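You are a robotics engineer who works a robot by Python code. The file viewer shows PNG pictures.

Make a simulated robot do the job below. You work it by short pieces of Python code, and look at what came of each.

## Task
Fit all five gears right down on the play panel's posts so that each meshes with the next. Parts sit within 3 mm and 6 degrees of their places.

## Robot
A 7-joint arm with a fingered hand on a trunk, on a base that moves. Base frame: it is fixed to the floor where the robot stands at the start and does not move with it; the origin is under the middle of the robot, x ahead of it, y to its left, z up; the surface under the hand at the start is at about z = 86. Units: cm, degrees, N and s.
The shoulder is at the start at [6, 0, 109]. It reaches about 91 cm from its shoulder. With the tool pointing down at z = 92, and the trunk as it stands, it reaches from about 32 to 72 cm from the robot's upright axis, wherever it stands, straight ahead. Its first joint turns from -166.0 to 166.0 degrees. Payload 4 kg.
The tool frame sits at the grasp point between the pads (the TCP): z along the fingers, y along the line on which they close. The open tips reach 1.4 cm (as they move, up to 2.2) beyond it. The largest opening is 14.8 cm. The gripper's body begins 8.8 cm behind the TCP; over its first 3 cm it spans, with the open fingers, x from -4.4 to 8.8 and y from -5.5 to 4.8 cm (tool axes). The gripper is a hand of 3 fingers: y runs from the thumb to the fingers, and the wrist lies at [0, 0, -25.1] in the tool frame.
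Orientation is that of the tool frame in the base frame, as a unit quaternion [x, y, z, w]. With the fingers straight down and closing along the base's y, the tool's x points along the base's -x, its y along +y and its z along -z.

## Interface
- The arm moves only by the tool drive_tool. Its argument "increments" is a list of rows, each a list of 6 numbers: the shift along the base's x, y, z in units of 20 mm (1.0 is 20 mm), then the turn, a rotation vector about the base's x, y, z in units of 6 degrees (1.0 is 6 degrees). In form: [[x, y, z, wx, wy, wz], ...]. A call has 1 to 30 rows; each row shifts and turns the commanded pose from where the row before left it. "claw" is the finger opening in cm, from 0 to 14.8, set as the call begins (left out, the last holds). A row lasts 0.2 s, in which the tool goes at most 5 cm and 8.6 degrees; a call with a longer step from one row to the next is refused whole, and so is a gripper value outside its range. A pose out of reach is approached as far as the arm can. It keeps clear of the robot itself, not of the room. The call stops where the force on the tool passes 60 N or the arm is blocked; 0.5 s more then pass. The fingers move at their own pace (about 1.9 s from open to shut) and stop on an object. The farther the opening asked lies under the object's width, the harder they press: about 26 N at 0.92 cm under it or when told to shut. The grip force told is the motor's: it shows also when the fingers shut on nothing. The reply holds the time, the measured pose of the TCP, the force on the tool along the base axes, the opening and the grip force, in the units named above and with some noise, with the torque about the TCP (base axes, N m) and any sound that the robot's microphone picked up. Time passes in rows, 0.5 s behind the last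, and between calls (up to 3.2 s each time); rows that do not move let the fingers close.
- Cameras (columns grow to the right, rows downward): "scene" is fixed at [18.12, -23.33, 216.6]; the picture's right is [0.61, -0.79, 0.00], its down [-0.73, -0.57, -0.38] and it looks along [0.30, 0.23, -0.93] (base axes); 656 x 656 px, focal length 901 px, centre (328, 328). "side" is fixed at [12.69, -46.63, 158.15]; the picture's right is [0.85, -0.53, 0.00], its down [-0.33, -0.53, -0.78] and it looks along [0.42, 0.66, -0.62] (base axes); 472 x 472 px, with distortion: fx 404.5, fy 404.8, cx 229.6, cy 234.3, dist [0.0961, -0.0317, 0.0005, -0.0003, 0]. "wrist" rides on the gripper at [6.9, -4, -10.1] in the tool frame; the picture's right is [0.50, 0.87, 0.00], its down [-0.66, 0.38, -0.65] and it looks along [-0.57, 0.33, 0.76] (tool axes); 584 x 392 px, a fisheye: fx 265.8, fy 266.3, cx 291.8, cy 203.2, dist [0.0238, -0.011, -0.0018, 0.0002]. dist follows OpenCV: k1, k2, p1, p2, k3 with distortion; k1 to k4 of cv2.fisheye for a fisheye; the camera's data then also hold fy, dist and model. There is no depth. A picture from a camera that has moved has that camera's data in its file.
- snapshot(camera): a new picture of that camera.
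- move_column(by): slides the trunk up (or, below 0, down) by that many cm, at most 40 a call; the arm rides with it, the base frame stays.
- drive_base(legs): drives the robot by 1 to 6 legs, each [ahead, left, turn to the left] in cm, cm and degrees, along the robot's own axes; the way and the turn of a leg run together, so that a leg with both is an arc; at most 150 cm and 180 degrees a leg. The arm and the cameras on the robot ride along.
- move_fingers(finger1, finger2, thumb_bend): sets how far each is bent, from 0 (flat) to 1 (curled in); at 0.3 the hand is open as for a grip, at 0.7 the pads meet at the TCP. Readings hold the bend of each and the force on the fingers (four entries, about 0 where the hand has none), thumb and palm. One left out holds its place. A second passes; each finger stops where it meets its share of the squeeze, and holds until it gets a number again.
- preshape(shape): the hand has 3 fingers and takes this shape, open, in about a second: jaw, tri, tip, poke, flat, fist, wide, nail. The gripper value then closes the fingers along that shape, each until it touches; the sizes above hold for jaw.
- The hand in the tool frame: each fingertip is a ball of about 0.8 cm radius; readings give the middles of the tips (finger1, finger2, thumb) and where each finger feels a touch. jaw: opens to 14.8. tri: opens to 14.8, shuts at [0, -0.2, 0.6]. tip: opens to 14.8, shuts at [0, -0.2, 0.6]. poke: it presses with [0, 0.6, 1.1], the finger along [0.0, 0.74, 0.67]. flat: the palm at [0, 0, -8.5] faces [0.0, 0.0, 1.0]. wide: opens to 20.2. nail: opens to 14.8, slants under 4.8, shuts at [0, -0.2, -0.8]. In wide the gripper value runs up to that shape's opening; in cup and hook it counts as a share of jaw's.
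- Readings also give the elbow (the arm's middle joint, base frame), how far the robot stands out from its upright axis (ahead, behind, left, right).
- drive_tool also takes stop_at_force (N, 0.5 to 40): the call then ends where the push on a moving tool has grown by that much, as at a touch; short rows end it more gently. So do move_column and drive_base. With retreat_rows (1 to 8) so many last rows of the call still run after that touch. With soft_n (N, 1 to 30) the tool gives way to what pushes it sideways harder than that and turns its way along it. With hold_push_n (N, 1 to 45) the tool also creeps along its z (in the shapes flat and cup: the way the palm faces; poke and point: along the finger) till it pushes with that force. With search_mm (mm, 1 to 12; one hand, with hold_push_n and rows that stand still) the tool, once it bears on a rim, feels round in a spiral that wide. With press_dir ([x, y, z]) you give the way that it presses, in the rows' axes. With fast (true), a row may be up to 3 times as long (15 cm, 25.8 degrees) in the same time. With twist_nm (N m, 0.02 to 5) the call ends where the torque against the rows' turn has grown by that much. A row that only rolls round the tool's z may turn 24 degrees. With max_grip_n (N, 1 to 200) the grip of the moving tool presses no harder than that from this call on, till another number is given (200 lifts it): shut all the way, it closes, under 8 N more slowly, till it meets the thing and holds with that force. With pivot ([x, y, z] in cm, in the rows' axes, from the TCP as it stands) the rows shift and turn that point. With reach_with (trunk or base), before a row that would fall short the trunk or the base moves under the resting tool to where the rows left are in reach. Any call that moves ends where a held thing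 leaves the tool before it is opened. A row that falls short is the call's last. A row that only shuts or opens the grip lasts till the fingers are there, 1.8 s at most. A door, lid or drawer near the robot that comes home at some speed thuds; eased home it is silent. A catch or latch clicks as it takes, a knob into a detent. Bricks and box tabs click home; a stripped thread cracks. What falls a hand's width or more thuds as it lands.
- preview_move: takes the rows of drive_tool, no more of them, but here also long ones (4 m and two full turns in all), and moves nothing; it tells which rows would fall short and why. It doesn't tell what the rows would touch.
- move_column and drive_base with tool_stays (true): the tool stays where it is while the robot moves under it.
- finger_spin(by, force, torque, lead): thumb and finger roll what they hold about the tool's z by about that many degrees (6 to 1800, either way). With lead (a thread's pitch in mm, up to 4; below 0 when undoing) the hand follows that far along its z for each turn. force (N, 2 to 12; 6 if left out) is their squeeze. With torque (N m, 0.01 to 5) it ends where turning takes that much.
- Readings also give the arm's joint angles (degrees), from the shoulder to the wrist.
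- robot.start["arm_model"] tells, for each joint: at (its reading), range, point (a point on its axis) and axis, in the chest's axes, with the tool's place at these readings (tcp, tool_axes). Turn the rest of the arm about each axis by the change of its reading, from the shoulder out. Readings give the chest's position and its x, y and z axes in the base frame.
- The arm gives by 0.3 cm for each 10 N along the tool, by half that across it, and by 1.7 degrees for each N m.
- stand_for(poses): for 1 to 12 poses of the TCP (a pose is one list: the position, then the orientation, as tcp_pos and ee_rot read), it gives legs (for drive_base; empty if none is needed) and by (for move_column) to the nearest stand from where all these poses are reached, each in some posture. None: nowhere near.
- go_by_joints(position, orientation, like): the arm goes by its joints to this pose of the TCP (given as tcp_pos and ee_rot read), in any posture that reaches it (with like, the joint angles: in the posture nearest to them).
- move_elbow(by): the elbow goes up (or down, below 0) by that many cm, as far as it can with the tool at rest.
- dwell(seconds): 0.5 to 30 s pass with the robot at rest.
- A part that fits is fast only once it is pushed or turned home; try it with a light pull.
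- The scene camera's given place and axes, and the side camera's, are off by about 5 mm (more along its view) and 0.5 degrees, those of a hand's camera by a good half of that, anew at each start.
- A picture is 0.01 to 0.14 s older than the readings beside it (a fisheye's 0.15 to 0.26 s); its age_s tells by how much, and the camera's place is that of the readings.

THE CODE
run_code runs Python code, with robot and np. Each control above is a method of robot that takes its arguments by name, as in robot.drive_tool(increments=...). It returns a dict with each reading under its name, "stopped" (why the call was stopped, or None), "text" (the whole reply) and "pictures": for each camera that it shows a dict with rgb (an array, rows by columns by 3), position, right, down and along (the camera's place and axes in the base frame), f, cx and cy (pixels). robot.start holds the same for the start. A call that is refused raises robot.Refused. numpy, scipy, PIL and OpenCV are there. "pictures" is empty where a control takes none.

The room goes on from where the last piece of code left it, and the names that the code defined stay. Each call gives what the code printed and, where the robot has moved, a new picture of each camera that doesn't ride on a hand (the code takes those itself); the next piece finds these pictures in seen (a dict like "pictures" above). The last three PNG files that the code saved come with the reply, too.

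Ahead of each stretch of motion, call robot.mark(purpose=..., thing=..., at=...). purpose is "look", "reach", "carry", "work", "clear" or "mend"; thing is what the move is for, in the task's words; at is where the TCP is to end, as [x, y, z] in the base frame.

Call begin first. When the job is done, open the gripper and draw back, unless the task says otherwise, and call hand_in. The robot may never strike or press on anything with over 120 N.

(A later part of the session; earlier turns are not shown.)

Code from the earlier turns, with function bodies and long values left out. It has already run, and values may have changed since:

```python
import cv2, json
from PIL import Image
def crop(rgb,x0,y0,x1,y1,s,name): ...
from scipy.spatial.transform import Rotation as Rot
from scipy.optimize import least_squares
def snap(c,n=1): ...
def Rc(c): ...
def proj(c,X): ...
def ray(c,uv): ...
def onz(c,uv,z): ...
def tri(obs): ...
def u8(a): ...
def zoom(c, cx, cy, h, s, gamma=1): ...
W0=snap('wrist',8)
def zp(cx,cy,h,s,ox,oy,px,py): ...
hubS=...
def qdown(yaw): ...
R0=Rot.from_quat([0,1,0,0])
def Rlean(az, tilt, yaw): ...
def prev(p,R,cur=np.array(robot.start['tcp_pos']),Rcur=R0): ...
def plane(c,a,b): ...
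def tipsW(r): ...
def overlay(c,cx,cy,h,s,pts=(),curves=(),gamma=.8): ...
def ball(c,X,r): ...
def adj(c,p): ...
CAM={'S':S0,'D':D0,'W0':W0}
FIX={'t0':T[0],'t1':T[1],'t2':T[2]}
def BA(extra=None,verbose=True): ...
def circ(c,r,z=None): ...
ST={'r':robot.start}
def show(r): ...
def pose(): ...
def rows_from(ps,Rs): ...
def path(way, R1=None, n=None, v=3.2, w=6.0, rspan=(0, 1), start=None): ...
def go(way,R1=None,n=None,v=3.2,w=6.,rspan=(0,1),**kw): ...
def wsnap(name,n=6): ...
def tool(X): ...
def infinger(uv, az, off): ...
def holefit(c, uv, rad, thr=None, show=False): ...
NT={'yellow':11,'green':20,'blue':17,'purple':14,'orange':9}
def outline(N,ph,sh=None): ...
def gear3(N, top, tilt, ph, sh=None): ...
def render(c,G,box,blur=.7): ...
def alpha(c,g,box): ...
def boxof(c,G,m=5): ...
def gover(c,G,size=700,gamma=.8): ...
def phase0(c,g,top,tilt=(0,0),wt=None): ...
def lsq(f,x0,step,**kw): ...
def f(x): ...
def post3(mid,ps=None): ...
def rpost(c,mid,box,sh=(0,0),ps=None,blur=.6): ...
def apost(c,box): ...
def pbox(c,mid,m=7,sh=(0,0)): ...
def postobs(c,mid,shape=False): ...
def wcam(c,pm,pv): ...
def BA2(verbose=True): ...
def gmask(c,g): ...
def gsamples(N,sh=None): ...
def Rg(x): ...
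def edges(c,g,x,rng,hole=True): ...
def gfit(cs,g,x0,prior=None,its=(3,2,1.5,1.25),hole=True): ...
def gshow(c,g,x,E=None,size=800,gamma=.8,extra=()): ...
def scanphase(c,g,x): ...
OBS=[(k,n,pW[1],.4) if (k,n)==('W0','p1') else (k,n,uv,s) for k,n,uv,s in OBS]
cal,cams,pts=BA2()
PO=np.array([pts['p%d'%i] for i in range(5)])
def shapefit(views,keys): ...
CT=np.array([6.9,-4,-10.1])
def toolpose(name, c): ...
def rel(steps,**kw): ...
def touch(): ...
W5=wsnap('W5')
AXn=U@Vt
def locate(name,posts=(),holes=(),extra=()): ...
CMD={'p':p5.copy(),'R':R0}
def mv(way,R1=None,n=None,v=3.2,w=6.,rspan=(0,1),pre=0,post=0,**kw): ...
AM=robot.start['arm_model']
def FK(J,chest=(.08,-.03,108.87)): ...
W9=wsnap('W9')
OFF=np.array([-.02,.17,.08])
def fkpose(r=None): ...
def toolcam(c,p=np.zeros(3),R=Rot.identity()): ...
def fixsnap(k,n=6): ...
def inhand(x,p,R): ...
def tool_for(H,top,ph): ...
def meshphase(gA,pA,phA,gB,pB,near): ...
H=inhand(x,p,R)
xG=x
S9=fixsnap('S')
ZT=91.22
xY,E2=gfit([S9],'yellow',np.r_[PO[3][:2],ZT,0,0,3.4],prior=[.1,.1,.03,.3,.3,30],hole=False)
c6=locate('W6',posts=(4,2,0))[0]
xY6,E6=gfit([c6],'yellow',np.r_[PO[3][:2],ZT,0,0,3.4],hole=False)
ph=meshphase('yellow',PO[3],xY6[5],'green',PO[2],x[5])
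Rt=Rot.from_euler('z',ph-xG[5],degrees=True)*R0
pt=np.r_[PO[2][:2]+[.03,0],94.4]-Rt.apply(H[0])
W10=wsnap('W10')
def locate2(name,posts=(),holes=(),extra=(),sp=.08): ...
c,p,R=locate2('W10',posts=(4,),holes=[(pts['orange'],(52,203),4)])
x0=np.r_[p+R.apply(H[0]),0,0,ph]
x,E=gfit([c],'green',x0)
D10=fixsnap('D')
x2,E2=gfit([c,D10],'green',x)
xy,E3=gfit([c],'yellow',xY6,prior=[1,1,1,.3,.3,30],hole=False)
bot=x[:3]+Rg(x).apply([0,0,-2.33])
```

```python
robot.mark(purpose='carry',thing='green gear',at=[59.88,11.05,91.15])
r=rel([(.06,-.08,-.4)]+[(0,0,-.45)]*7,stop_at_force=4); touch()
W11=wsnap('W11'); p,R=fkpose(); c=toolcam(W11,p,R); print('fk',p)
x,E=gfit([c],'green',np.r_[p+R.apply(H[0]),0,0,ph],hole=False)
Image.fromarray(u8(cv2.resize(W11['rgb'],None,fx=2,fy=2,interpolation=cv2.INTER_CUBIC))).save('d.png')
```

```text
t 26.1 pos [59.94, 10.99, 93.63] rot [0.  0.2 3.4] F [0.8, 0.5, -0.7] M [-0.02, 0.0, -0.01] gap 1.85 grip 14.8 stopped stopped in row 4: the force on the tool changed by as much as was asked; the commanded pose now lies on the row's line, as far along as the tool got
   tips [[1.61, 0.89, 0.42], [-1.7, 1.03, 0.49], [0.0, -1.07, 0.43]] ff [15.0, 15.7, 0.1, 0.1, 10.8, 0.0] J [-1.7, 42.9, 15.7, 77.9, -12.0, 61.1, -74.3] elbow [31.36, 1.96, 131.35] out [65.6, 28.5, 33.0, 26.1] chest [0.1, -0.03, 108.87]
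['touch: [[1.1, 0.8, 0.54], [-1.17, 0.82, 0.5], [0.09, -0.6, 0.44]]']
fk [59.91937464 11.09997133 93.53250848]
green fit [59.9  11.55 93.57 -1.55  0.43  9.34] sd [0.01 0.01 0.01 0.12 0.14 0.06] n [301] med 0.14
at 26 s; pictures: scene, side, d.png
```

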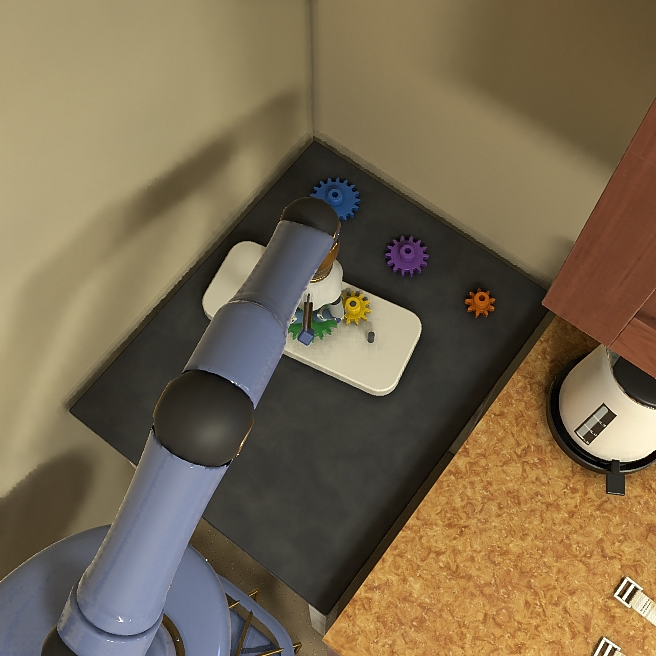

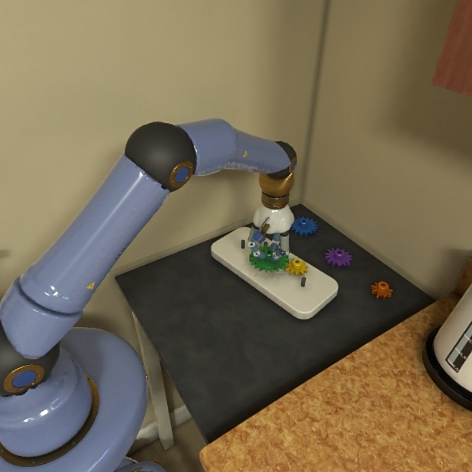

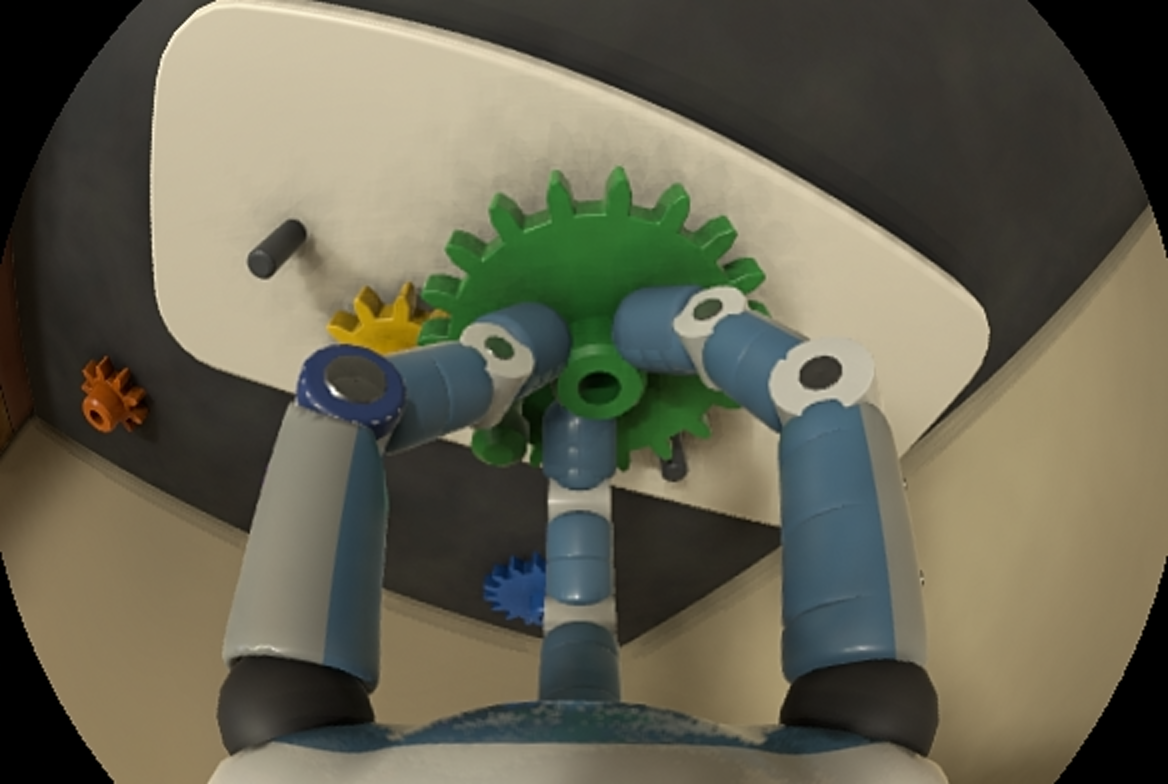

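```python
c,p,R=locate2('W11',posts=(4,),holes=[(pts['orange'],(48,208),4)])
x,E=gfit([c],'green',x); print('in tool',inhand(x,p,R)[0])
D11=fixsnap('D'); x2,E2=gfit([D11],'green',x,prior=[1,1,.03,.3,.3,30])
bot=x[:3]+Rg(x).apply([0,0,-2.33]); print('bore bottom',bot,'need',PO[2][:2]-bot[:2],'phase',x[5],ph)
def postcurves(i): return [circ(PO[i],.48,PO[i][2]-1.15),circ(PO[i],.48,PO[i][2]+1.05),circ(PO[i],.38,PO[i][2]+1.15)]
a=overlay(c,336,228,25,14,[],postcurves(1),.7); b=overlay(c,138,124,25,14,[],postcurves(4),.7)
Image.fromarray(np.hstack([a,b])).save('e.png')
print(PO)
print([ (k,np.round(onz(cams[k],postobs(cams[k],PO[2])[0],PO[2][2])[0],3)) for k in ('S','D','W4','W5','W6')])
print([ (k,np.round(onz(cams[k],postobs(cams[k],PO[4])[0],PO[2][2])[0],3)) for k in ('S','D','W4','W5','W6')])
```

```text
W11 shift [-0.   -0.03  0.04 -0.02 -0.02  0.02] res [-0.4 -0.7  0.1  0.6] tool [59.92 11.07 93.57]
green fit [59.9  11.51 93.62 -1.56  0.48  9.37] sd [0.01 0.   0.01 0.11 0.13 0.06] n [348] med 0.13
in tool [-0.01215518  0.44623689 -0.04930561]
green fit [59.89 11.4  93.62 -1.7   0.46  9.23] sd [0.03 0.03 0.03 0.25 0.25 0.31] n [295] med 0.12
bore bottom [59.88508028 11.45013689 91.29336814] need [-0.05355278 -0.02156544] phase 9.366701237507224 10.243151622043964
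[[58.67876114 20.97365438 90.01300991]
 [63.16034221 17.09087581 90.01499577]
 [59.8315275  11.42857145 90.0169614 ]
 [65.31741253  7.0288112  90.01588113]
 [62.9627266   1.85017184 90.01476684]]
[('S', array([59.814, 11.425, 90.017])), ('D', array([59.821, 11.445, 90.017])), ('W4', array([59.84 , 11.43 , 90.017])), ('W5', array([59.814, 11.437, 90.017])), ('W6', array([59.827, 11.425, 90.017]))]
[('S', array([62.962,  1.854, 90.017])), ('D', array([62.961,  1.845, 90.017])), ('W4', array([62.997,  1.879, 90.017])), ('W5', array([62.967,  1.847, 90.017])), ('W6', array([63.007,  1.83 , 90.017]))]
at 26 s; pictures: e.png
```

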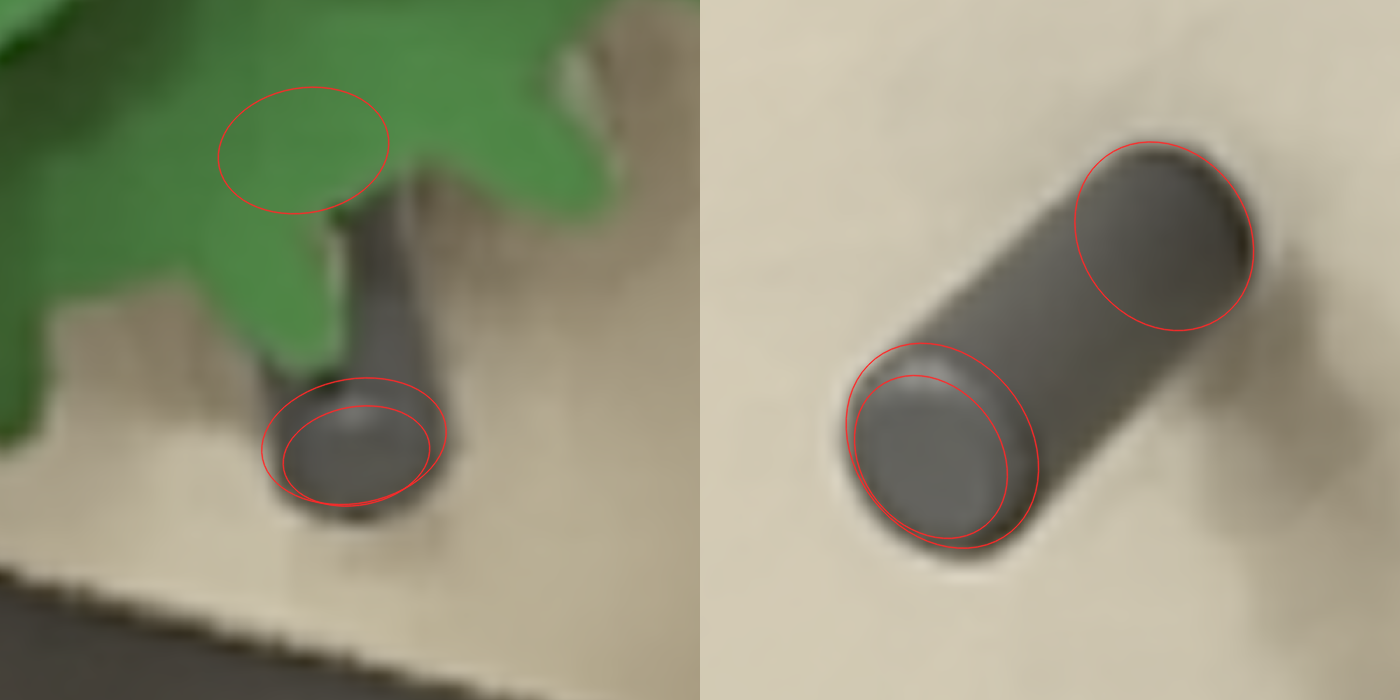

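```python
H=inhand(x,p,R)
def fix_step(x,p,target_xy,phase,dz=0):
    # tool step that levels the gear, sets its phase and puts the bore's mouth over target_xy
    bot=x[:3]+Rg(x).apply([0,0,-2.33]); dR=Rot.from_euler('z',phase,degrees=True)*Rg(x).inv()
    pn=np.r_[target_xy,bot[2]+dz]+dR.apply(p-bot); return [*(pn-p),*dR.as_rotvec(degrees=True)]
st_=fix_step(x,p,PO[2][:2]+[0,-.03],ph,.04); print(np.round(st_,2))
robot.mark(purpose='carry',thing='green gear',at=[59.85,11.0,91.15])
r=rel([st_,(0,0,-.1),(0,0,-.2)]+[(0,0,-.4)]*6,stop_at_force=5); touch()
W12=wsnap('W12'); p,R=fkpose(); c=toolcam(W12,p,R); print('fk',p)
x,E=gfit([c],'green',np.r_[p+R.apply(H[0]),0,0,ph],hole=False)
Image.fromarray(u8(cv2.resize(W12['rgb'],None,fx=2,fy=2,interpolation=cv2.INTER_CUBIC))).save('d.png')
```

```text
[-0.07 -0.11  0.03  1.57 -0.46  0.88]
t 28.6 pos [59.88, 10.74, 91.22] rot [ 1.6 -0.6  4. ] F [0.4, 0.8, 0.7] M [-0.02, 0.05, -0.03] gap 1.86 grip 15.3 stopped stopped in row 9: the force on the tool changed by as much as was asked; the commanded pose now lies on the row's line, as far along as the tool got
   tips [[1.61, 0.99, 0.43], [-1.63, 1.0, 0.5], [0.0, -1.07, 0.43]] ff [15.8, 15.7, 0.1, 0.0, 10.7, 0.0] J [-0.4, 43.9, 16.2, 80.7, -11.6, 56.2, -75.5] elbow [31.85, 1.25, 130.61] out [65.4, 28.5, 33.0, 26.1] chest [0.09, -0.03, 108.87]
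['touch: [[1.03, 0.84, 0.59], [-1.3, 0.78, 0.54], [0.08, -0.6, 0.66]]']
fk [59.89079108 11.00053543 91.24497209]
green fit [ 5.987e+01  1.147e+01  9.130e+01 -6.000e-02  1.900e-01  1.004e+01] sd [0.01 0.01 0.01 0.12 0.14 0.06] n [309] med 0.14
at 29 s; pictures: scene, side, d.png
```

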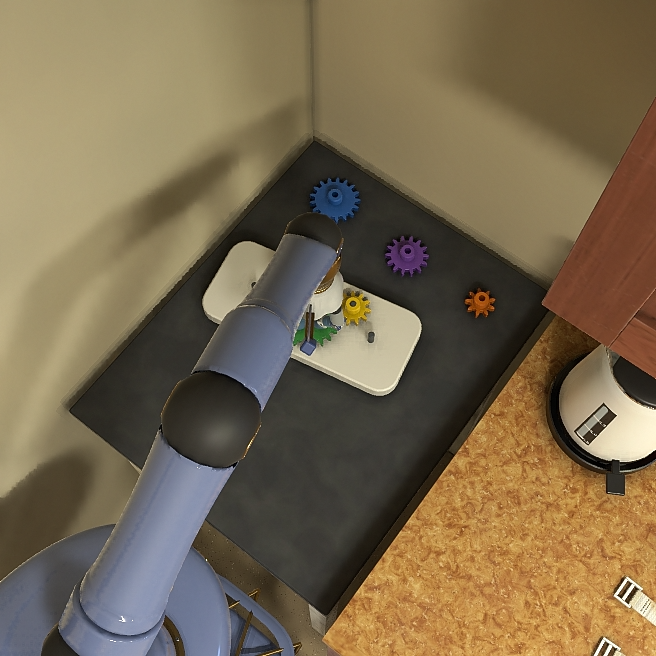

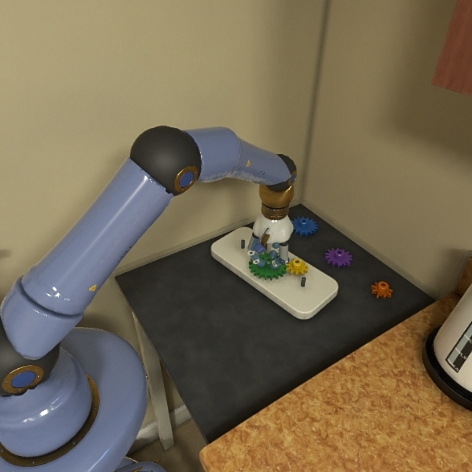

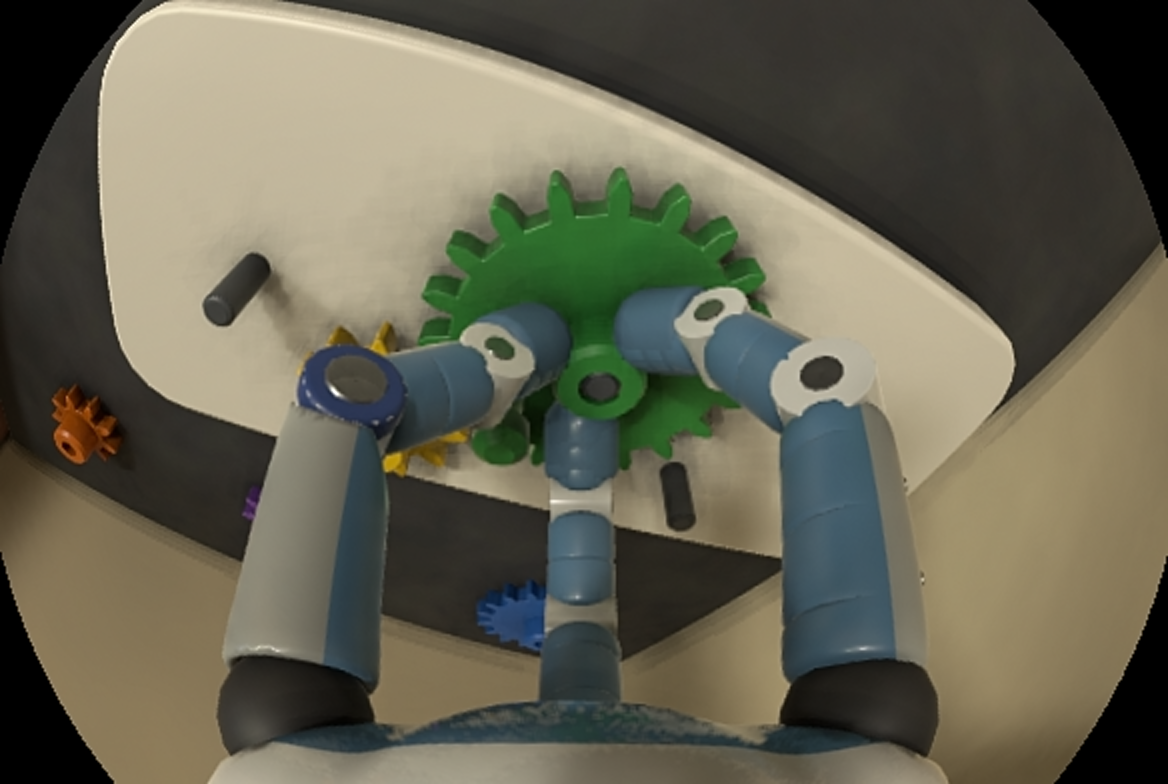

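```python
CMD['p'],CMD['R']=p.copy(),R
def pinchpose(hubtop,az,th):
    R=Rlean(az,th,az+90); hgt=.83+(1.33-1.1)*np.sin(np.radians(th))+.08
    return np.r_[hubtop[:2],hubtop[2]-1.455+hgt]-R.apply([0,1.1,.5]),R
def IK(p,R,J0):
    def f(J):
        q,Q=FK(J); return np.r_[(q+OFF-p),(Q*R.inv()).as_rotvec(degrees=True)*.3,(J-J0)*.0005]
    s=least_squares(f,J0,bounds=np.array(AM['range']).T); return np.round(s.x,0),np.round(np.abs(s.fun[:6]).max(),2)
J0=np.array([0,75,12,20,-12,65,-160.])
for g,azs,ths in (('purple',(-5,-12),(19,21)),('orange',(-16,-23),(20,22)),('blue',(5,-2),(29,31))):
  for az in azs:
    for th in ths:
        pg,Rp=pinchpose(pts[g],az,th); wr=pg+Rp.apply([0,0,-25.07])
        print(g,az,th,np.round(pg,1),'reach',np.round(np.linalg.norm(wr-[6.08,0.14,108.95]),1),*IK(pg,Rp,J0),prev(pg,Rp,CMD['p'],CMD['R'])['text'].split('\n')[0][:90])
```

```text
purple -5 19 [79.9  6.2 88.8] reach 66.1 [  -4.   76.   11.   23.  -15.   63. -166.] 0.0 every row is in reach
purple -5 21 [79.9  6.2 88.9] reach 65.3 [  -3.   71.   10.   34.  -16.   56. -163.] 0.0 every row is in reach
purple -12 19 [79.9  6.1 88.8] reach 66.3 [  -5.   79.    9.   17.  -16.   67. -158.] 0.0 every row is in reach
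purple -12 21 [79.8  6.1 88.9] reach 65.5 [  -5.   72.    8.   31.  -16.   58. -156.] 0.0 every row is in reach
orange -16 20 [80.2 -7.9 88.8] reach 66.2 [   7.   77.   10.   22.  -14.   63. -166.] 0.0 every row is in reach
orange -16 22 [80.1 -7.9 88.9] reach 65.3 [   7.   71.    9.   33.  -15.   55. -164.] 0.0 every row is in reach
orange -23 20 [80.1 -8.  88.8] reach 66.4 [   5.   81.    8.   13.  -15.   68. -159.] 0.02 every row is in reach
orange -23 22 [80.1 -8.  88.9] reach 65.6 [   6.   73.    6.   30.  -15.   57. -156.] 0.0 every row is in reach
blue 5 29 [80.9 21.8 89. ] reach 66.0 [ -16.   76.    9.   25.  -19.   51. -161.] 0.0 every row is in reach
blue 5 31 [80.8 21.8 89. ] reach 65.2 [ -16.   72.    9.   34.  -20.   45. -158.] 0.0 every row is in reach
blue -2 29 [80.9 21.7 89. ] reach 66.4 [ -19.   82.    6.   13.  -19.   59. -154.] 0.01 every row is in reach
blue -2 31 [80.8 21.7 89. ] reach 65.7 [ -18.   74.    5.   29.  -21.   48. -150.] 0.0 every row is in reach
at 29 s; pictures: scene, side
```

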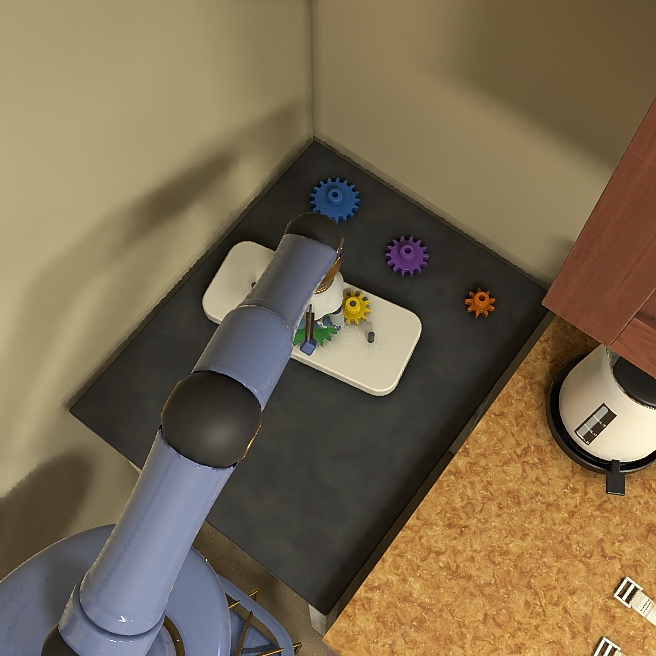

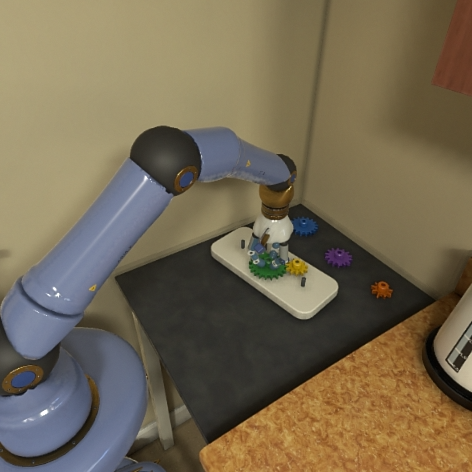

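```python
pg,Rp=pinchpose(pts['purple'],-10,21); hov=pg+[-1.1,.2,3.0]
p0=CMD['p'].copy()
robot.mark(purpose='clear',thing='green gear',at=[59.9,11.1,94.6])
r=mv([p0+[0,.05,.08],p0+[0,.1,3.4]],n=3,pre=2,claw=3.7)
way=[(61.5,10.6,96.2),(74,7.2,95.5),hov]
rows=path(way,Rp,None,3.0,7.,(0.03,.92),start=(CMD['p'],CMD['R'])); print(len(rows),robot.preview_move(increments=rows)['text'])
robot.mark(purpose='reach',thing='purple gear',at=[float(v) for v in pg])
r=mv(way,Rp,None,3.0,7.,(0.03,.92),post=1)
W13=wsnap('W13'); p,R=fkpose(); c=toolcam(W13,p,R); print('fk',p,hov,(R*Rp.inv()).as_rotvec(degrees=True))
Image.fromarray(overlay(c,292,196,292,2,[PO,[pts[g] for g in('purple','orange','blue')]])[192:192+784]).save('d.png')
```

```text
t 30.9 pos [59.81, 10.8, 94.69] rot [ 1.6 -0.7  4. ] F [-0.9, -1.5, -0.4] M [-0.03, 0.02, 0.02] gap 3.59 grip 0.1 stopped None
   tips [[2.22, 1.31, 0.57], [-2.27, 1.19, 0.6], [-0.02, -2.6, 0.62]] ff [0.0, 0.0, 0.0, 0.0, 0.0, 0.0] J [0.0, 41.3, 16.8, 79.1, -10.9, 60.4, -75.9] elbow [30.82, 1.12, 131.91] out [65.8, 28.5, 32.9, 26.1] chest [0.1, -0.03, 108.87]
   reading - account [-0.08 -0.3   0.05]
17 every row is in reach
fingertips at the last pose, as now bent (base frame): [[77.3, 4.0, 90.8], [78.1, 8.5, 90.8], [81.3, 5.6, 92.2]]
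t 34.9 pos [78.78, 6.03, 91.68] rot [-17.3 -14.4  79.2] F [0.1, -1.7, -0.4] M [-0.01, -0.01, 0.01] gap 3.64 grip 0.1 stopped None
   tips [[2.31, 1.36, 0.57], [-2.27, 1.19, 0.6], [-0.02, -2.6, 0.62]] ff [0.0, 0.0, 0.0, 0.0, 0.0, 0.0] J [1.4, 66.9, 25.2, 39.2, -33.7, 58.5, -151.7] elbow [38.21, 0.93, 118.76] out [83.8, 28.5, 33.0, 26.1] chest [0.09, -0.03, 108.87]
   reading - account [ 0.04 -0.28 -0.17]
fk [78.72219307  6.07219296 91.79910845] [78.74139463  6.31266176 91.85225271] [-0.0493592   0.3000237   0.15976587]
at 35 s; pictures: scene, side, d.png
```

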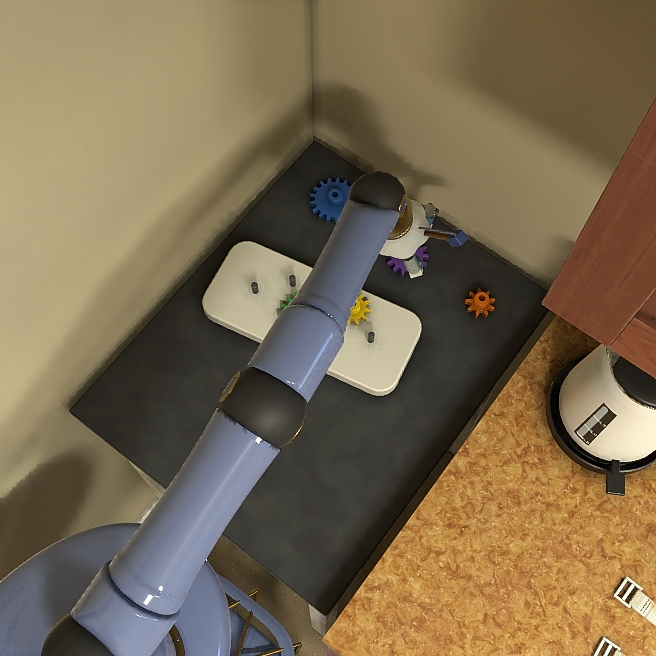

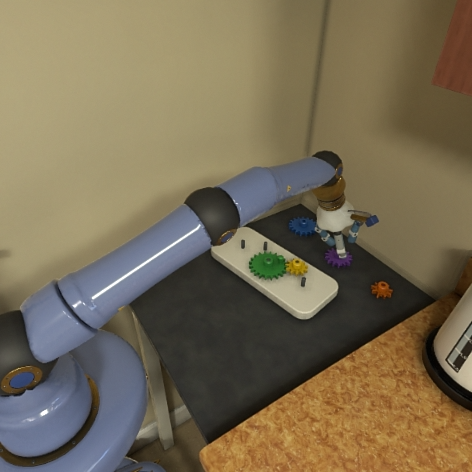

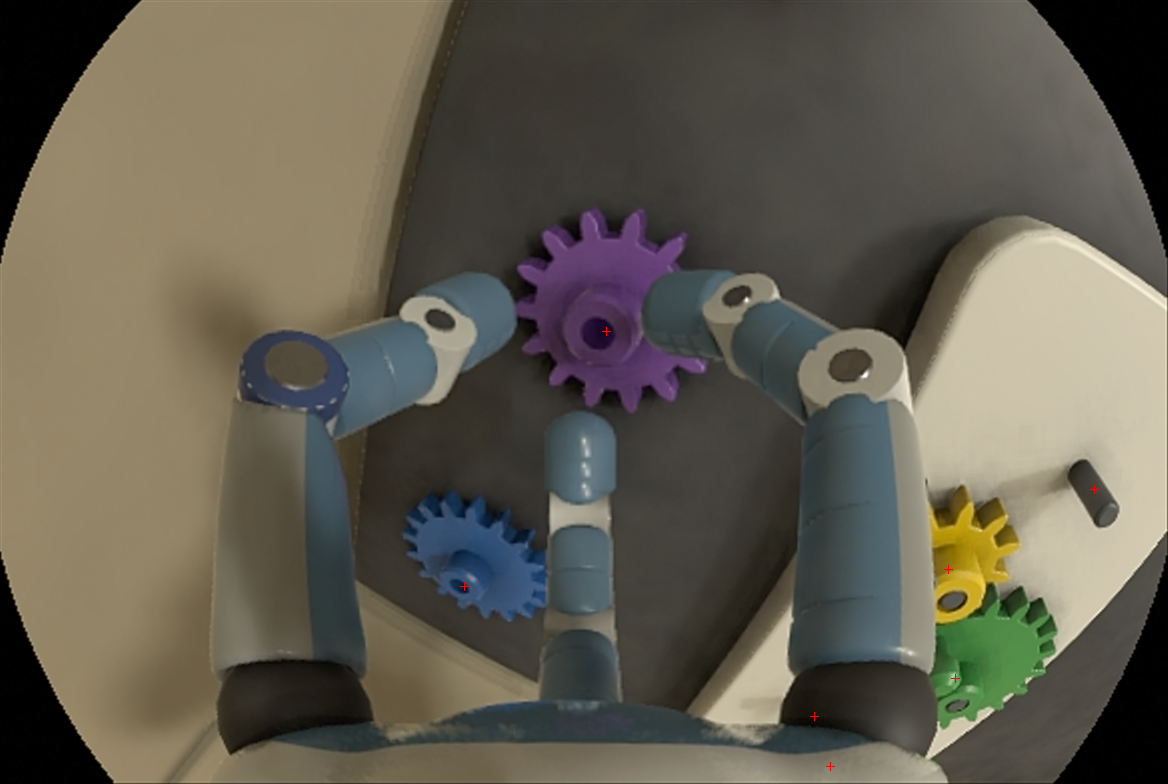

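```python
def ownpose(c):
    r_=c['read']; pf,Rf=FK(r_['joint angles'],(.085,-.03,r_['chest position'][2])); R=Rot.from_quat(r_['ee_rot'])
    Rcam=Rot.from_matrix(Rc(c).T@AXn); pc=c['position']-Rcam.apply(CT)
    return pf,np.array(r_['tcp_pos']),pc,Rot.from_quat([R.as_quat(),Rcam.as_quat()]).mean(),Rf
W0['read']=robot.start
for k in sorted([k for k in CAM if k[0]=='W'],key=lambda s:int(s[1:])):
    pf,pr,pc,R,Rf=ownpose(CAM[k]); print(k,np.round(pf,2),np.round(pr-pf,2),np.round(pc-pf,2),np.round((R*Rf.inv()).as_rotvec(degrees=True),2))
c=toolcam(W13,*fkpose())
Image.fromarray(np.hstack([zoom(W13,300,160,60,7,.7),zoom(W13,500,300,60,7,.7)])).save('e.png')
print(holefit(W13,(299,166),8),holefit(W13,(229,292),3.5),holefit(W13,(476,300),6),holefit(W13,(479,352.5),4.5),postobs(c,PO[4]))
```

```text
W0 [ 39.57  25.01 114.  ] [0.02 0.06 0.1 ] [0.03 0.15 0.02] [-0.07  0.05  0.12]
W1 [40.89 26.05 93.85] [-0.08  0.13  0.11] [-0.17  0.18  0.21] [-0.06 -0.02  0.01]
W2 [40.69 26.33 88.34] [-0.01  0.05  0.22] [-0.09  0.2   0.03] [-0.03  0.03 -0.06]
W4 [65.23  6.56 94.77] [-0.14  0.11  0.01] [-0.04  0.28  0.07] [-0.02  0.1   0.15]
W5 [65.43  6.53 90.98] [-0.05 -0.01 -0.  ] [-0.09  0.17  0.12] [-0.04  0.    0.02]
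W6 [65.43  6.55 95.  ] [-0.08  0.08  0.06] [-0.15  0.24  0.05] [-0.02  0.03  0.1 ]
W7 [39.66  8.15 91.1 ] [-0.06  0.13  0.13] [-0.11  0.19  0.15] [-0.04 -0.03  0.19]
W8 [39.66  8.15 91.1 ] [-0.06  0.13  0.13] [-0.11  0.19  0.15] [-0.04 -0.03  0.19]
W9 [39.69  8.27 88.38] [0.07 0.   0.16] [-0.05  0.06  0.1 ] [-0.   -0.04  0.03]
W10 [59.87 10.97 94.28] [-0.02 -0.07  0.04] [-0.06  0.08  0.06] [-0.06 -0.06 -0.07]
W11 [59.94 10.93 93.45] [-0.    0.06  0.18] [0.03 0.04 0.1 ] [-0.09 -0.11 -0.13]
W12 [59.92 10.83 91.16] [-0.04 -0.09  0.06] [-0.12  0.08  0.09] [-0.07  0.04 -0.04]
W13 [78.75  5.9  91.72] [ 0.03  0.13 -0.04] [-0.21  0.19  0.04] [-0.03  0.07  0.04]
(array([298.71713257, 166.58187866]), array([15.65, 17.5 ])) (array([229.42953491, 292.94451904]), array([ 5.6 , 10.55])) (array([475.7963562 , 300.57006836]), array([ 9.98, 16.2 ])) (array([478.06210327, 353.61627197]), array([ 8.28, 12.48])) (array([546.20710705, 246.20384959]), np.float32(16.65246))
at 35 s; pictures: e.png
```

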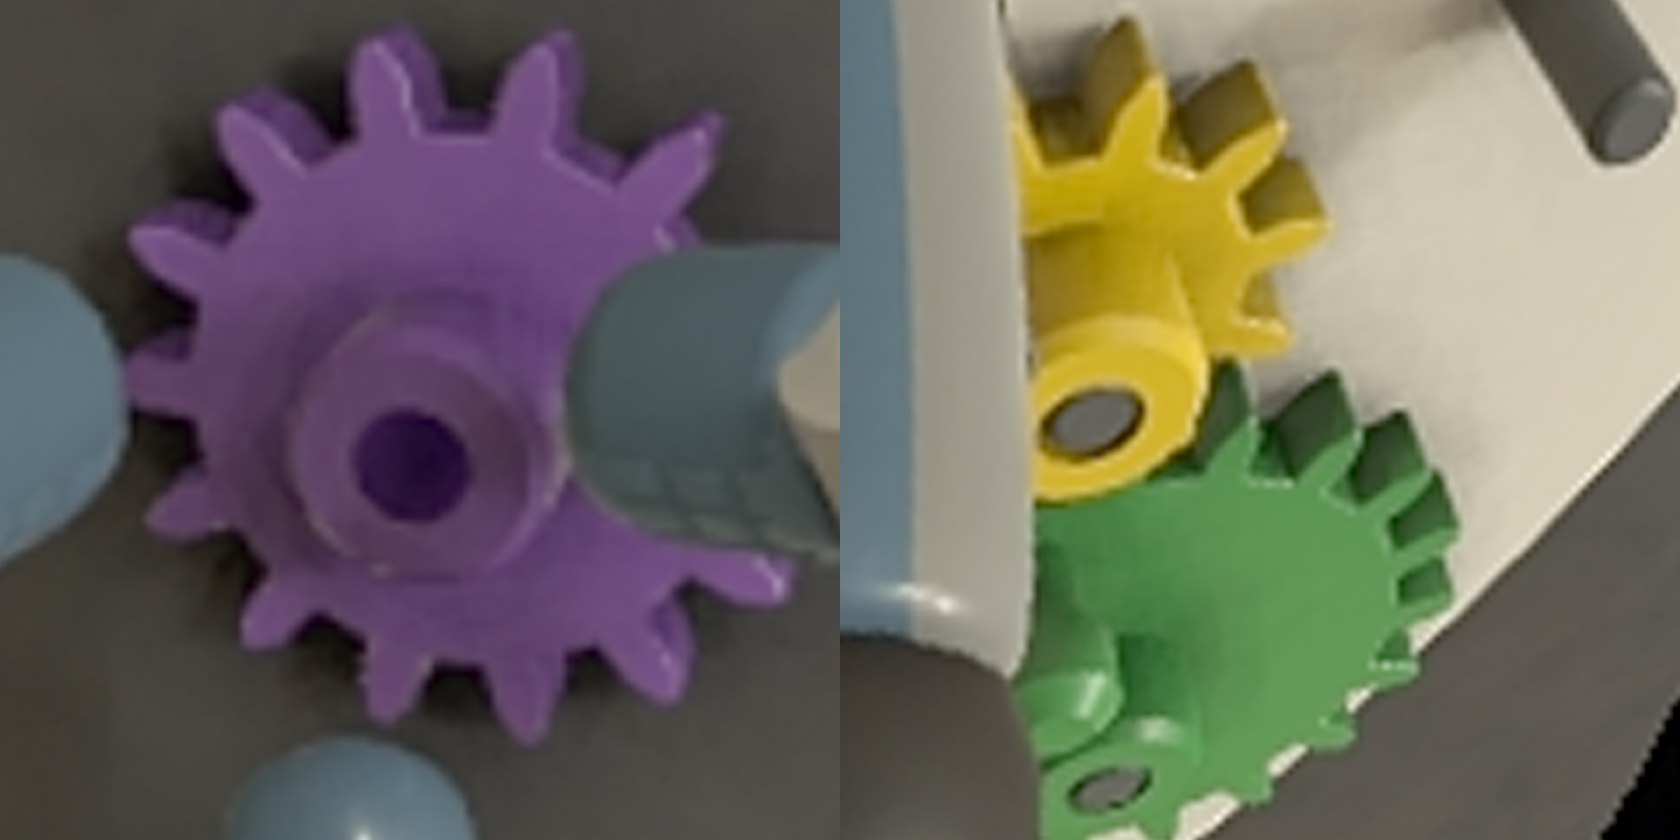

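```python
# held hubs in camera coordinates (independent of the calibration)
HC=[]
for k,g,xy,ph_ in (('W5','yellow',(-.01,.47),3.4),('W9','green',(-.05,.52),6.6),('W10','green',(-.05,.55),10.3),('W11','green',(-.03,.57),9.4)):
    p,R=fkpose(CAM[k]['read']); c=toolcam(CAM[k],p,R); x,E=gfit([c],g,np.r_[p+R.apply([0,xy[1]-.14,-.07]),0,0,ph_],hole=k!='W5')
    HC.append((Rc(c)@(x[:3]-c['position']),xy))
O2=[(k,n,0.,uv,s) for k,n,uv,s in OBS]
for k,L in (('W5',(4,2)),('W6',(4,2,0)),('W10',(4,)),('W11',(4,))):
    for i in L:
        u,co=postobs(cams[k],PO[i]); O2.append((k,'p%d'%i,0.,u,.3 if co<12 else .6))
c12=toolcam(W12,*fkpose(W12['read']))
for i in (4,1): u,co=postobs(c12,PO[i]); print(i,co,u-proj(c12,PO[i])); O2.append(('W12','p%d'%i,0.,u,.5))
O2+=[('W10','orange',0.,holefit(W10,(52,203),4)[0],.4),('W11','orange',0.,holefit(W11,(48,208),4)[0],.4),
 ('W5','p3',1.2,holefit(W5,zp(292,150,140,3,0,0,436,546),10)[0],.7),('W12','p2',1.2,holefit(W12,(300,193),10)[0],.7),
 ('W13','purple',0.,holefit(W13,(299,166),8)[0],.3),('W13','blue',0.,holefit(W13,(229,292),3.5)[0],.4),('W13','p3',1.2,holefit(W13,(476,300),6)[0],.6),('W13','p2',1.2,holefit(W13,(479,352.5),4.5)[0],.6),('W13','p4',0.,np.array([546.2,246.2]),.5)]
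LAG={'W4':.15,'W6':.25,'W1':.07}
def tprior(k):
    pf,pr,pc,R,Rf=ownpose(CAM[k]); return .6*(pf+[-.025,.045,.085])+.4*pr,Rot.from_quat([R.as_quat(),Rf.as_quat()]).mean()
def BA3(verbose=True):
    names=sorted({o[1] for o in O2}-set(FIX)); wv=sorted({o[0] for o in O2 if o[0][0]=='W'},key=lambda s:int(s[1:])); nw=len(wv); TP={k:tprior(k) for k in wv}
    by={k:[o for o in O2 if o[0]==k] for k in ['S','D']+wv}; base=dict(position=CT,right=AXn[0],down=AXn[1],along=AXn[2])
    def unpack(x):
        cs={'S':adj(CAM['S'],x[:6]),'D':adj(CAM['D'],x[6:12])}; raw=adj(base,x[12:18])
        for i,k in enumerate(wv):
            y=x[18+6*i:24+6*i]; R=Rot.from_rotvec(y[3:],degrees=True)*TP[k][1]; c=dict(CAM[k]); c['position']=TP[k][0]+y[:3]+R.apply(raw['position']); c['right'],c['down'],c['along']=R.apply(Rc(raw)); cs[k]=c
        P_=dict(zip(names,x[18+6*nw:].reshape(-1,3))); P_.update(FIX); return cs,P_,raw
    def f(x):
        cs,P_,raw=unpack(x); r=[]
        for k,L in by.items():
            r+=list(((proj(cs[k],[P_[o[1]]+[0,0,o[2]] for o in L])-np.array([o[3] for o in L]))/np.array([o[4] for o in L])[:,None]).ravel())
        r+=list(x[:18]/np.array([.4,.4,.7,.4,.4,.4]*2+[.2,.2,.3,.25,.25,.25]))
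        r+=list(x[18:18+6*nw]/np.concatenate([[LAG.get(k,.04)]*3+[.06]*3 for k in wv]))
        hz=np.array([P_[g][2] for g in hubS]); r+=list((hz-hz.mean())/.015); r+=[(hz.mean()-88.5)/.1]
        pz=np.array([P_['p%d'%i][2] for i in range(5)]); r+=list((pz-pz.mean())/.015)
        r+=[(P_['tc'][2]-P_['tn'][2])/.05]
        for q,xy in HC: r+=list(((raw['position']+q@Rc(raw))[:2]-xy)/.06)
        return np.array(r)
    s=least_squares(f,np.r_[cal,np.zeros(6*nw),np.ravel([pts[n] for n in names])]); cs,P_,raw=unpack(s.x)
    sd=np.sqrt(np.diag(np.linalg.inv(s.jac.T@s.jac)))
    print('cost',2*s.cost,len(s.fun)-len(s.x)); 
    for k,row in zip(['S','D','mount']+wv,s.x[:18+6*nw].reshape(-1,6)): print(k,np.round(row,2))
    for i,n in enumerate(names): print(n,np.round(P_[n],2),np.round(sd[18+6*nw+3*i:21+6*nw+3*i],2))
    for k,n,dz,uv,sg in O2:
        e=proj(cs[k],P_[n]+[0,0,dz])[0]-uv
        if np.abs(e).max()>2*sg: print('large',k,n,np.round(e,1))
    return s.x[:18],cs,P_
cal,cs_,pts=BA3(); cams.update(cs_); PO=np.array([pts['p%d'%i] for i in range(5)])
def fkpose(r=None):
    r=r or ST['r']; pf,Rf=FK(r['joint angles'],(.085,-.03,r['chest position'][2]))
    return .6*(pf+[-.025,.045,.085])+.4*np.array(r['tcp_pos']),Rot.from_quat([r['ee_rot'],Rf.as_quat()]).mean()
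c=cams['W13']; p,R=toolpose('W13',c); print('tool',p)
x=np.r_[pts['purple'],0,0,0]; x[5]=scanphase(c,'purple',x); xP,E=gfit([c],'purple',x)
Image.fromarray(gshow(c,'purple',xP,E[0],700)).save('e.png')
```

```text
yellow fit [65.39  7.01 91.19  0.13  0.39  3.61] sd [0.02 0.02 0.04 0.49 0.56 0.21] n [103] med 0.17
green fit [3.968e+01 8.780e+00 8.852e+01 6.000e-02 3.800e-01 6.600e+00] sd [0.01 0.   0.01 0.11 0.13 0.05] n [375] med 0.12
green fit [59.84 11.55 94.4  -0.78  0.62 10.3 ] sd [0.01 0.   0.01 0.11 0.13 0.06] n [351] med 0.13
green fit [59.9  11.55 93.58 -1.55  0.5   9.34] sd [0.01 0.   0.01 0.11 0.13 0.06] n [345] med 0.13
4 28.566557 [[0.39763494 1.7077248 ]]
1 15.329453 [[0.67160864 1.55956722]]
cost 49.86416603782509 122
S [ 0.07 -0.33  0.26 -0.26 -0.49 -0.46]
D [-0.01 -0.02  0.16  0.02  0.28 -0.2 ]
mount [ 0.11  0.18 -0.11 -0.03 -0.18 -0.18]
W0 [-0.02  0.02  0.01  0.03 -0.01 -0.  ]
W1 [ 0.04 -0.02  0.   -0.01  0.02  0.01]
W2 [ 0.01 -0.02 -0.    0.   -0.    0.  ]
W4 [-0.05  0.14  0.11  0.01  0.01  0.01]
W5 [ 0.04  0.04  0.03  0.    0.   -0.01]
W6 [ 0.06  0.01 -0.39  0.   -0.   -0.03]
W10 [-0.01  0.   -0.01  0.01  0.01 -0.  ]
W11 [ 0.01 -0.03  0.02 -0.02 -0.02  0.01]
W12 [-0.01 -0.   -0.02 -0.    0.   -0.01]
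W13 [-0.02 -0.01 -0.02  0.   -0.01  0.01]
blue [80.26 21.73 88.46] [0.05 0.05 0.08]
green [39.7   8.75 88.45] [0.04 0.05 0.08]
orange [79.38 -7.66 88.46] [0.07 0.05 0.08]
p0 [58.73 21.01 90.03] [0.04 0.04 0.09]
p1 [63.21 17.14 90.03] [0.04 0.04 0.09]
p2 [59.88 11.47 90.04] [0.03 0.03 0.08]
p3 [65.37  7.06 90.04] [0.04 0.03 0.09]
p4 [63.01  1.9  90.03] [0.04 0.03 0.08]
purple [79.08  6.31 88.46] [0.05 0.04 0.08]
tc [88.34 32.15 85.44] [0.21 0.13 0.19]
tn [27.16 32.06 85.45] [0.09 0.11 0.19]
yellow [40.68 26.08 88.46] [0.04 0.05 0.08]
tool [78.72881589  5.96971411 91.73004538]
purple fit [79.08  6.34 88.42 -0.18 -0.24 22.84] sd [0.01 0.01 0.02 0.18 0.19 0.08] n [326] med 0.13
at 35 s; pictures: e.png
```

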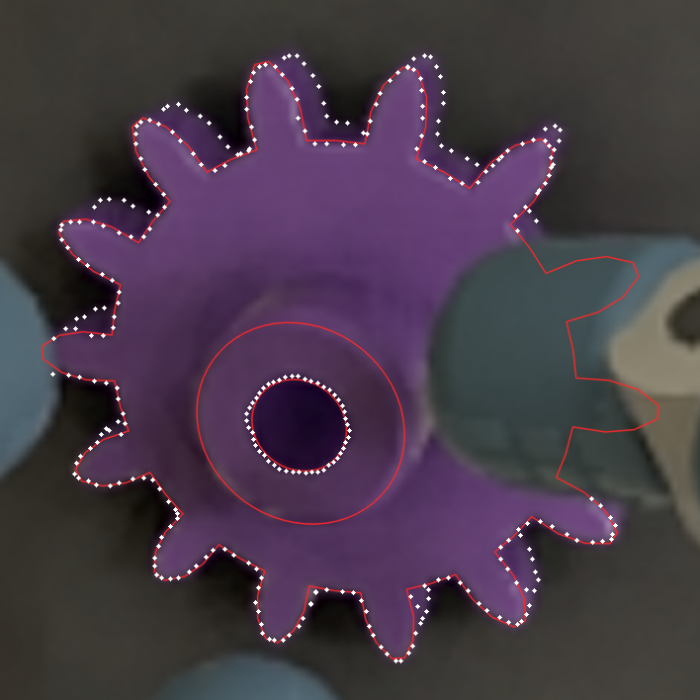

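```python
CMD['p'],CMD['R']=p.copy(),R
pg,Rp=pinchpose(pts['purple'],-10,21); print(pg)
robot.mark(purpose='reach',thing='purple gear',at=[float(v) for v in pg])
r=mv([pg+[-.25,.05,1.2],pg],Rp,n=5,stop_at_force=3); touch(); print('fk',fkpose()[0])
W14=wsnap('W14',3); p,R=fkpose(); c=toolcam(W14,p,R); x,E=gfit([c],'purple',xP); 
hub=R.inv().apply(x[:3]-[0,0,.45]-p); print('hub axis in tool',hub)
if r['stopped'] is None and abs(hub[0])<.25 and abs(hub[1]-1.1)<.2:
    r=show(robot.move_fingers(finger1=.8,finger2=.8)); print(r['text'])
    W15=wsnap('W15'); p,R=fkpose(); c=toolcam(W15,p,R); x,E=gfit([c],'purple',x); print('hub axis in tool',R.inv().apply(x[:3]-[0,0,.45]-p))
Image.fromarray(gshow(c,'purple',x,E[0],800)).save('e.png')
```

```text
[79.91366424  6.16057269 88.85912328]
t 37.0 pos [79.92, 6.24, 89.01] rot [-17.3 -14.4  79.2] F [-0.7, -0.1, 1.2] M [-0.02, 0.03, 0.02] gap 3.65 grip 0.1 stopped stopped in row 5: the force on the tool changed by as much as was asked; the commanded pose now lies on the row's line, as far along as the tool got
   tips [[2.31, 1.36, 0.57], [-2.27, 1.19, 0.6], [-0.02, -2.6, 0.62]] ff [0.5, 0.6, 0.0, 0.0, 0.0, 0.0] J [-0.6, 73.5, 25.0, 30.3, -33.7, 60.0, -153.6] elbow [39.28, 1.45, 115.43] out [85.0, 28.5, 33.0, 26.1] chest [0.09, -0.03, 108.87]
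!! stopped; CMD from reading
['touch: [[1.85, 1.72, 1.46], [-1.91, 1.71, 1.49], -]']
fk [79.88888675  6.23538563 88.97223328]
purple fit [ 7.906e+01  6.290e+00  8.844e+01 -1.400e-01  5.000e-02  2.293e+01] sd [0.   0.01 0.02 0.17 0.15 0.08] n [277] med 0.13
hub axis in tool [0.08648943 1.12306528 0.62096459]
at 37 s; pictures: scene, side, e.png
```

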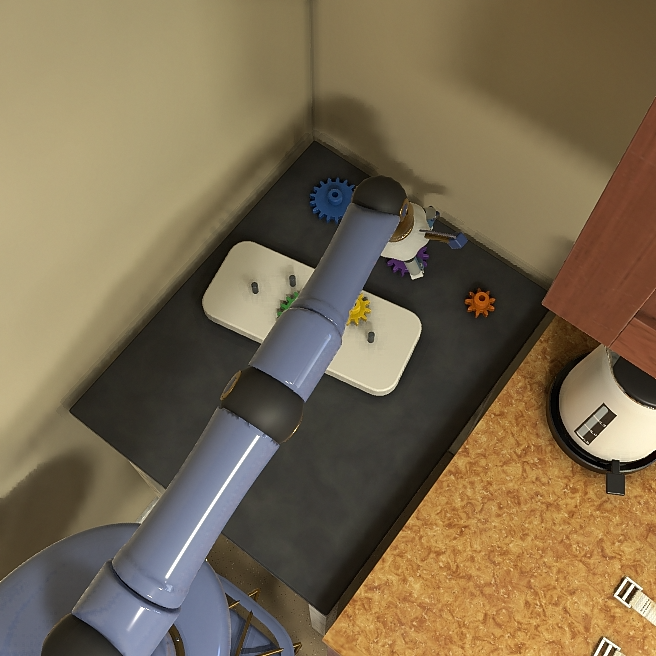

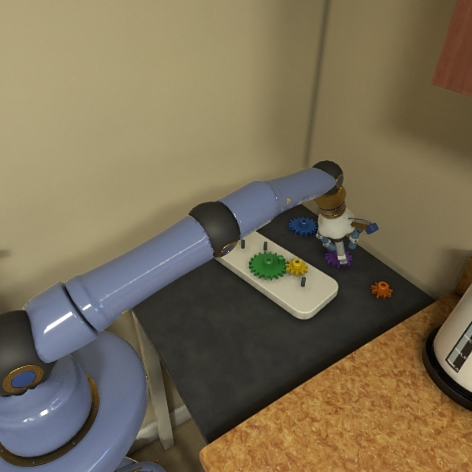

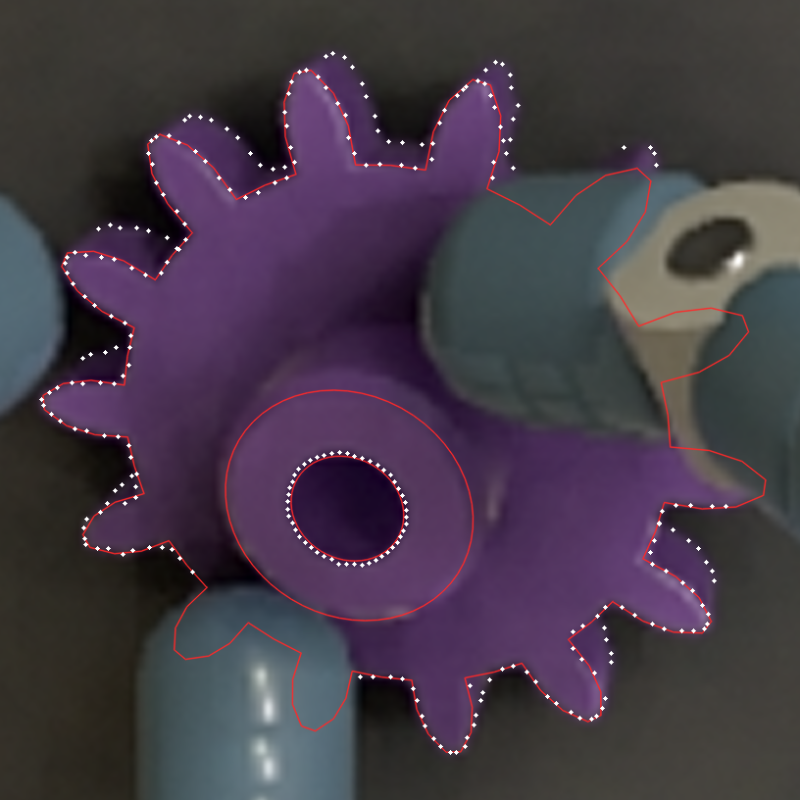

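```python
robot.mark(purpose='reach',thing='purple gear',at=[79.9,6.2,88.97])
r=show(robot.move_fingers(finger1=.8,finger2=.8)); print(r['text'])
W15=wsnap('W15'); p,R=fkpose(); c=toolcam(W15,p,R); x,E=gfit([c],'purple',x,its=(4,3,2,1.5,1.25)); print('hub axis in tool',R.inv().apply(x[:3]-[0,0,.45]-p))
Image.fromarray(gshow(c,'purple',x,E[0],800)).save('e.png')
```

```text
t 38.1 pos [79.94, 6.23, 88.97] rot [-17.3 -14.4  79.2] F [-0.1, -0.7, -0.6] M [0.03, -0.03, -0.02] gap 2.06 grip 5.7 stopped None
   tips [[1.4, 0.6, 0.31], [-1.86, 0.79, 0.51], [-0.02, -2.6, 0.62]] ff [5.9, 6.1, 0.1, 0.0, 0.0, 0.1] J [-0.6, 73.5, 25.0, 30.3, -33.7, 59.9, -153.6] elbow [39.28, 1.45, 115.43] out [85.0, 28.5, 33.0, 26.1] chest [0.1, -0.03, 108.87]
clock: 38.1
tcp_pos: [79.94, 6.23, 88.97]
ee_rot: [-0.633, 0.752, -0.138, 0.115]
force: [-0.1, -0.7, -0.6]
mean force: [-0.25, 0.03, 0.69]
moment: [0.03, -0.03, -0.02]
finger_gap: 2.06
grasp_force: 5.7
shape: fingers
bend: [0.67, 0.63, 0.61]
finger forces: [5.9, 6.1, 0.1, 0.0, 0.0, 0.1]
fingertips: [[1.4, 0.6, 0.31], [-1.86, 0.79, 0.51], [-0.02, -2.6, 0.62]]
touch: [[0.91, 0.59, 0.33], [-1.25, 0.77, 0.55], -]
joint angles: [-0.6, 73.5, 25.0, 30.3, -33.7, 59.9, -153.6]
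elbow: [39.28, 1.45, 115.43]
trunk travel left (down, up): [-52.5, 6.5]
robot x, y, heading: [-0.14, 0.23, 0.1]
stands out: [85.0, 28.5, 33.0, 26.1]
chest position: [0.1, -0.03, 108.87]
chest axes: [[1.0, 0.0, -0.0002], [0.0, 1.0, -0.0001], [0.0002, 0.0001, 1.0]]
purple fit [79.02  6.49 88.31  1.27 -5.32 20.35] sd [0.02 0.03 0.05 0.42 0.44 0.19] n [121] med 0.26
hub axis in tool [-0.09001884  1.26449262  0.70099168]
at 38 s; pictures: scene, side, e.png
```

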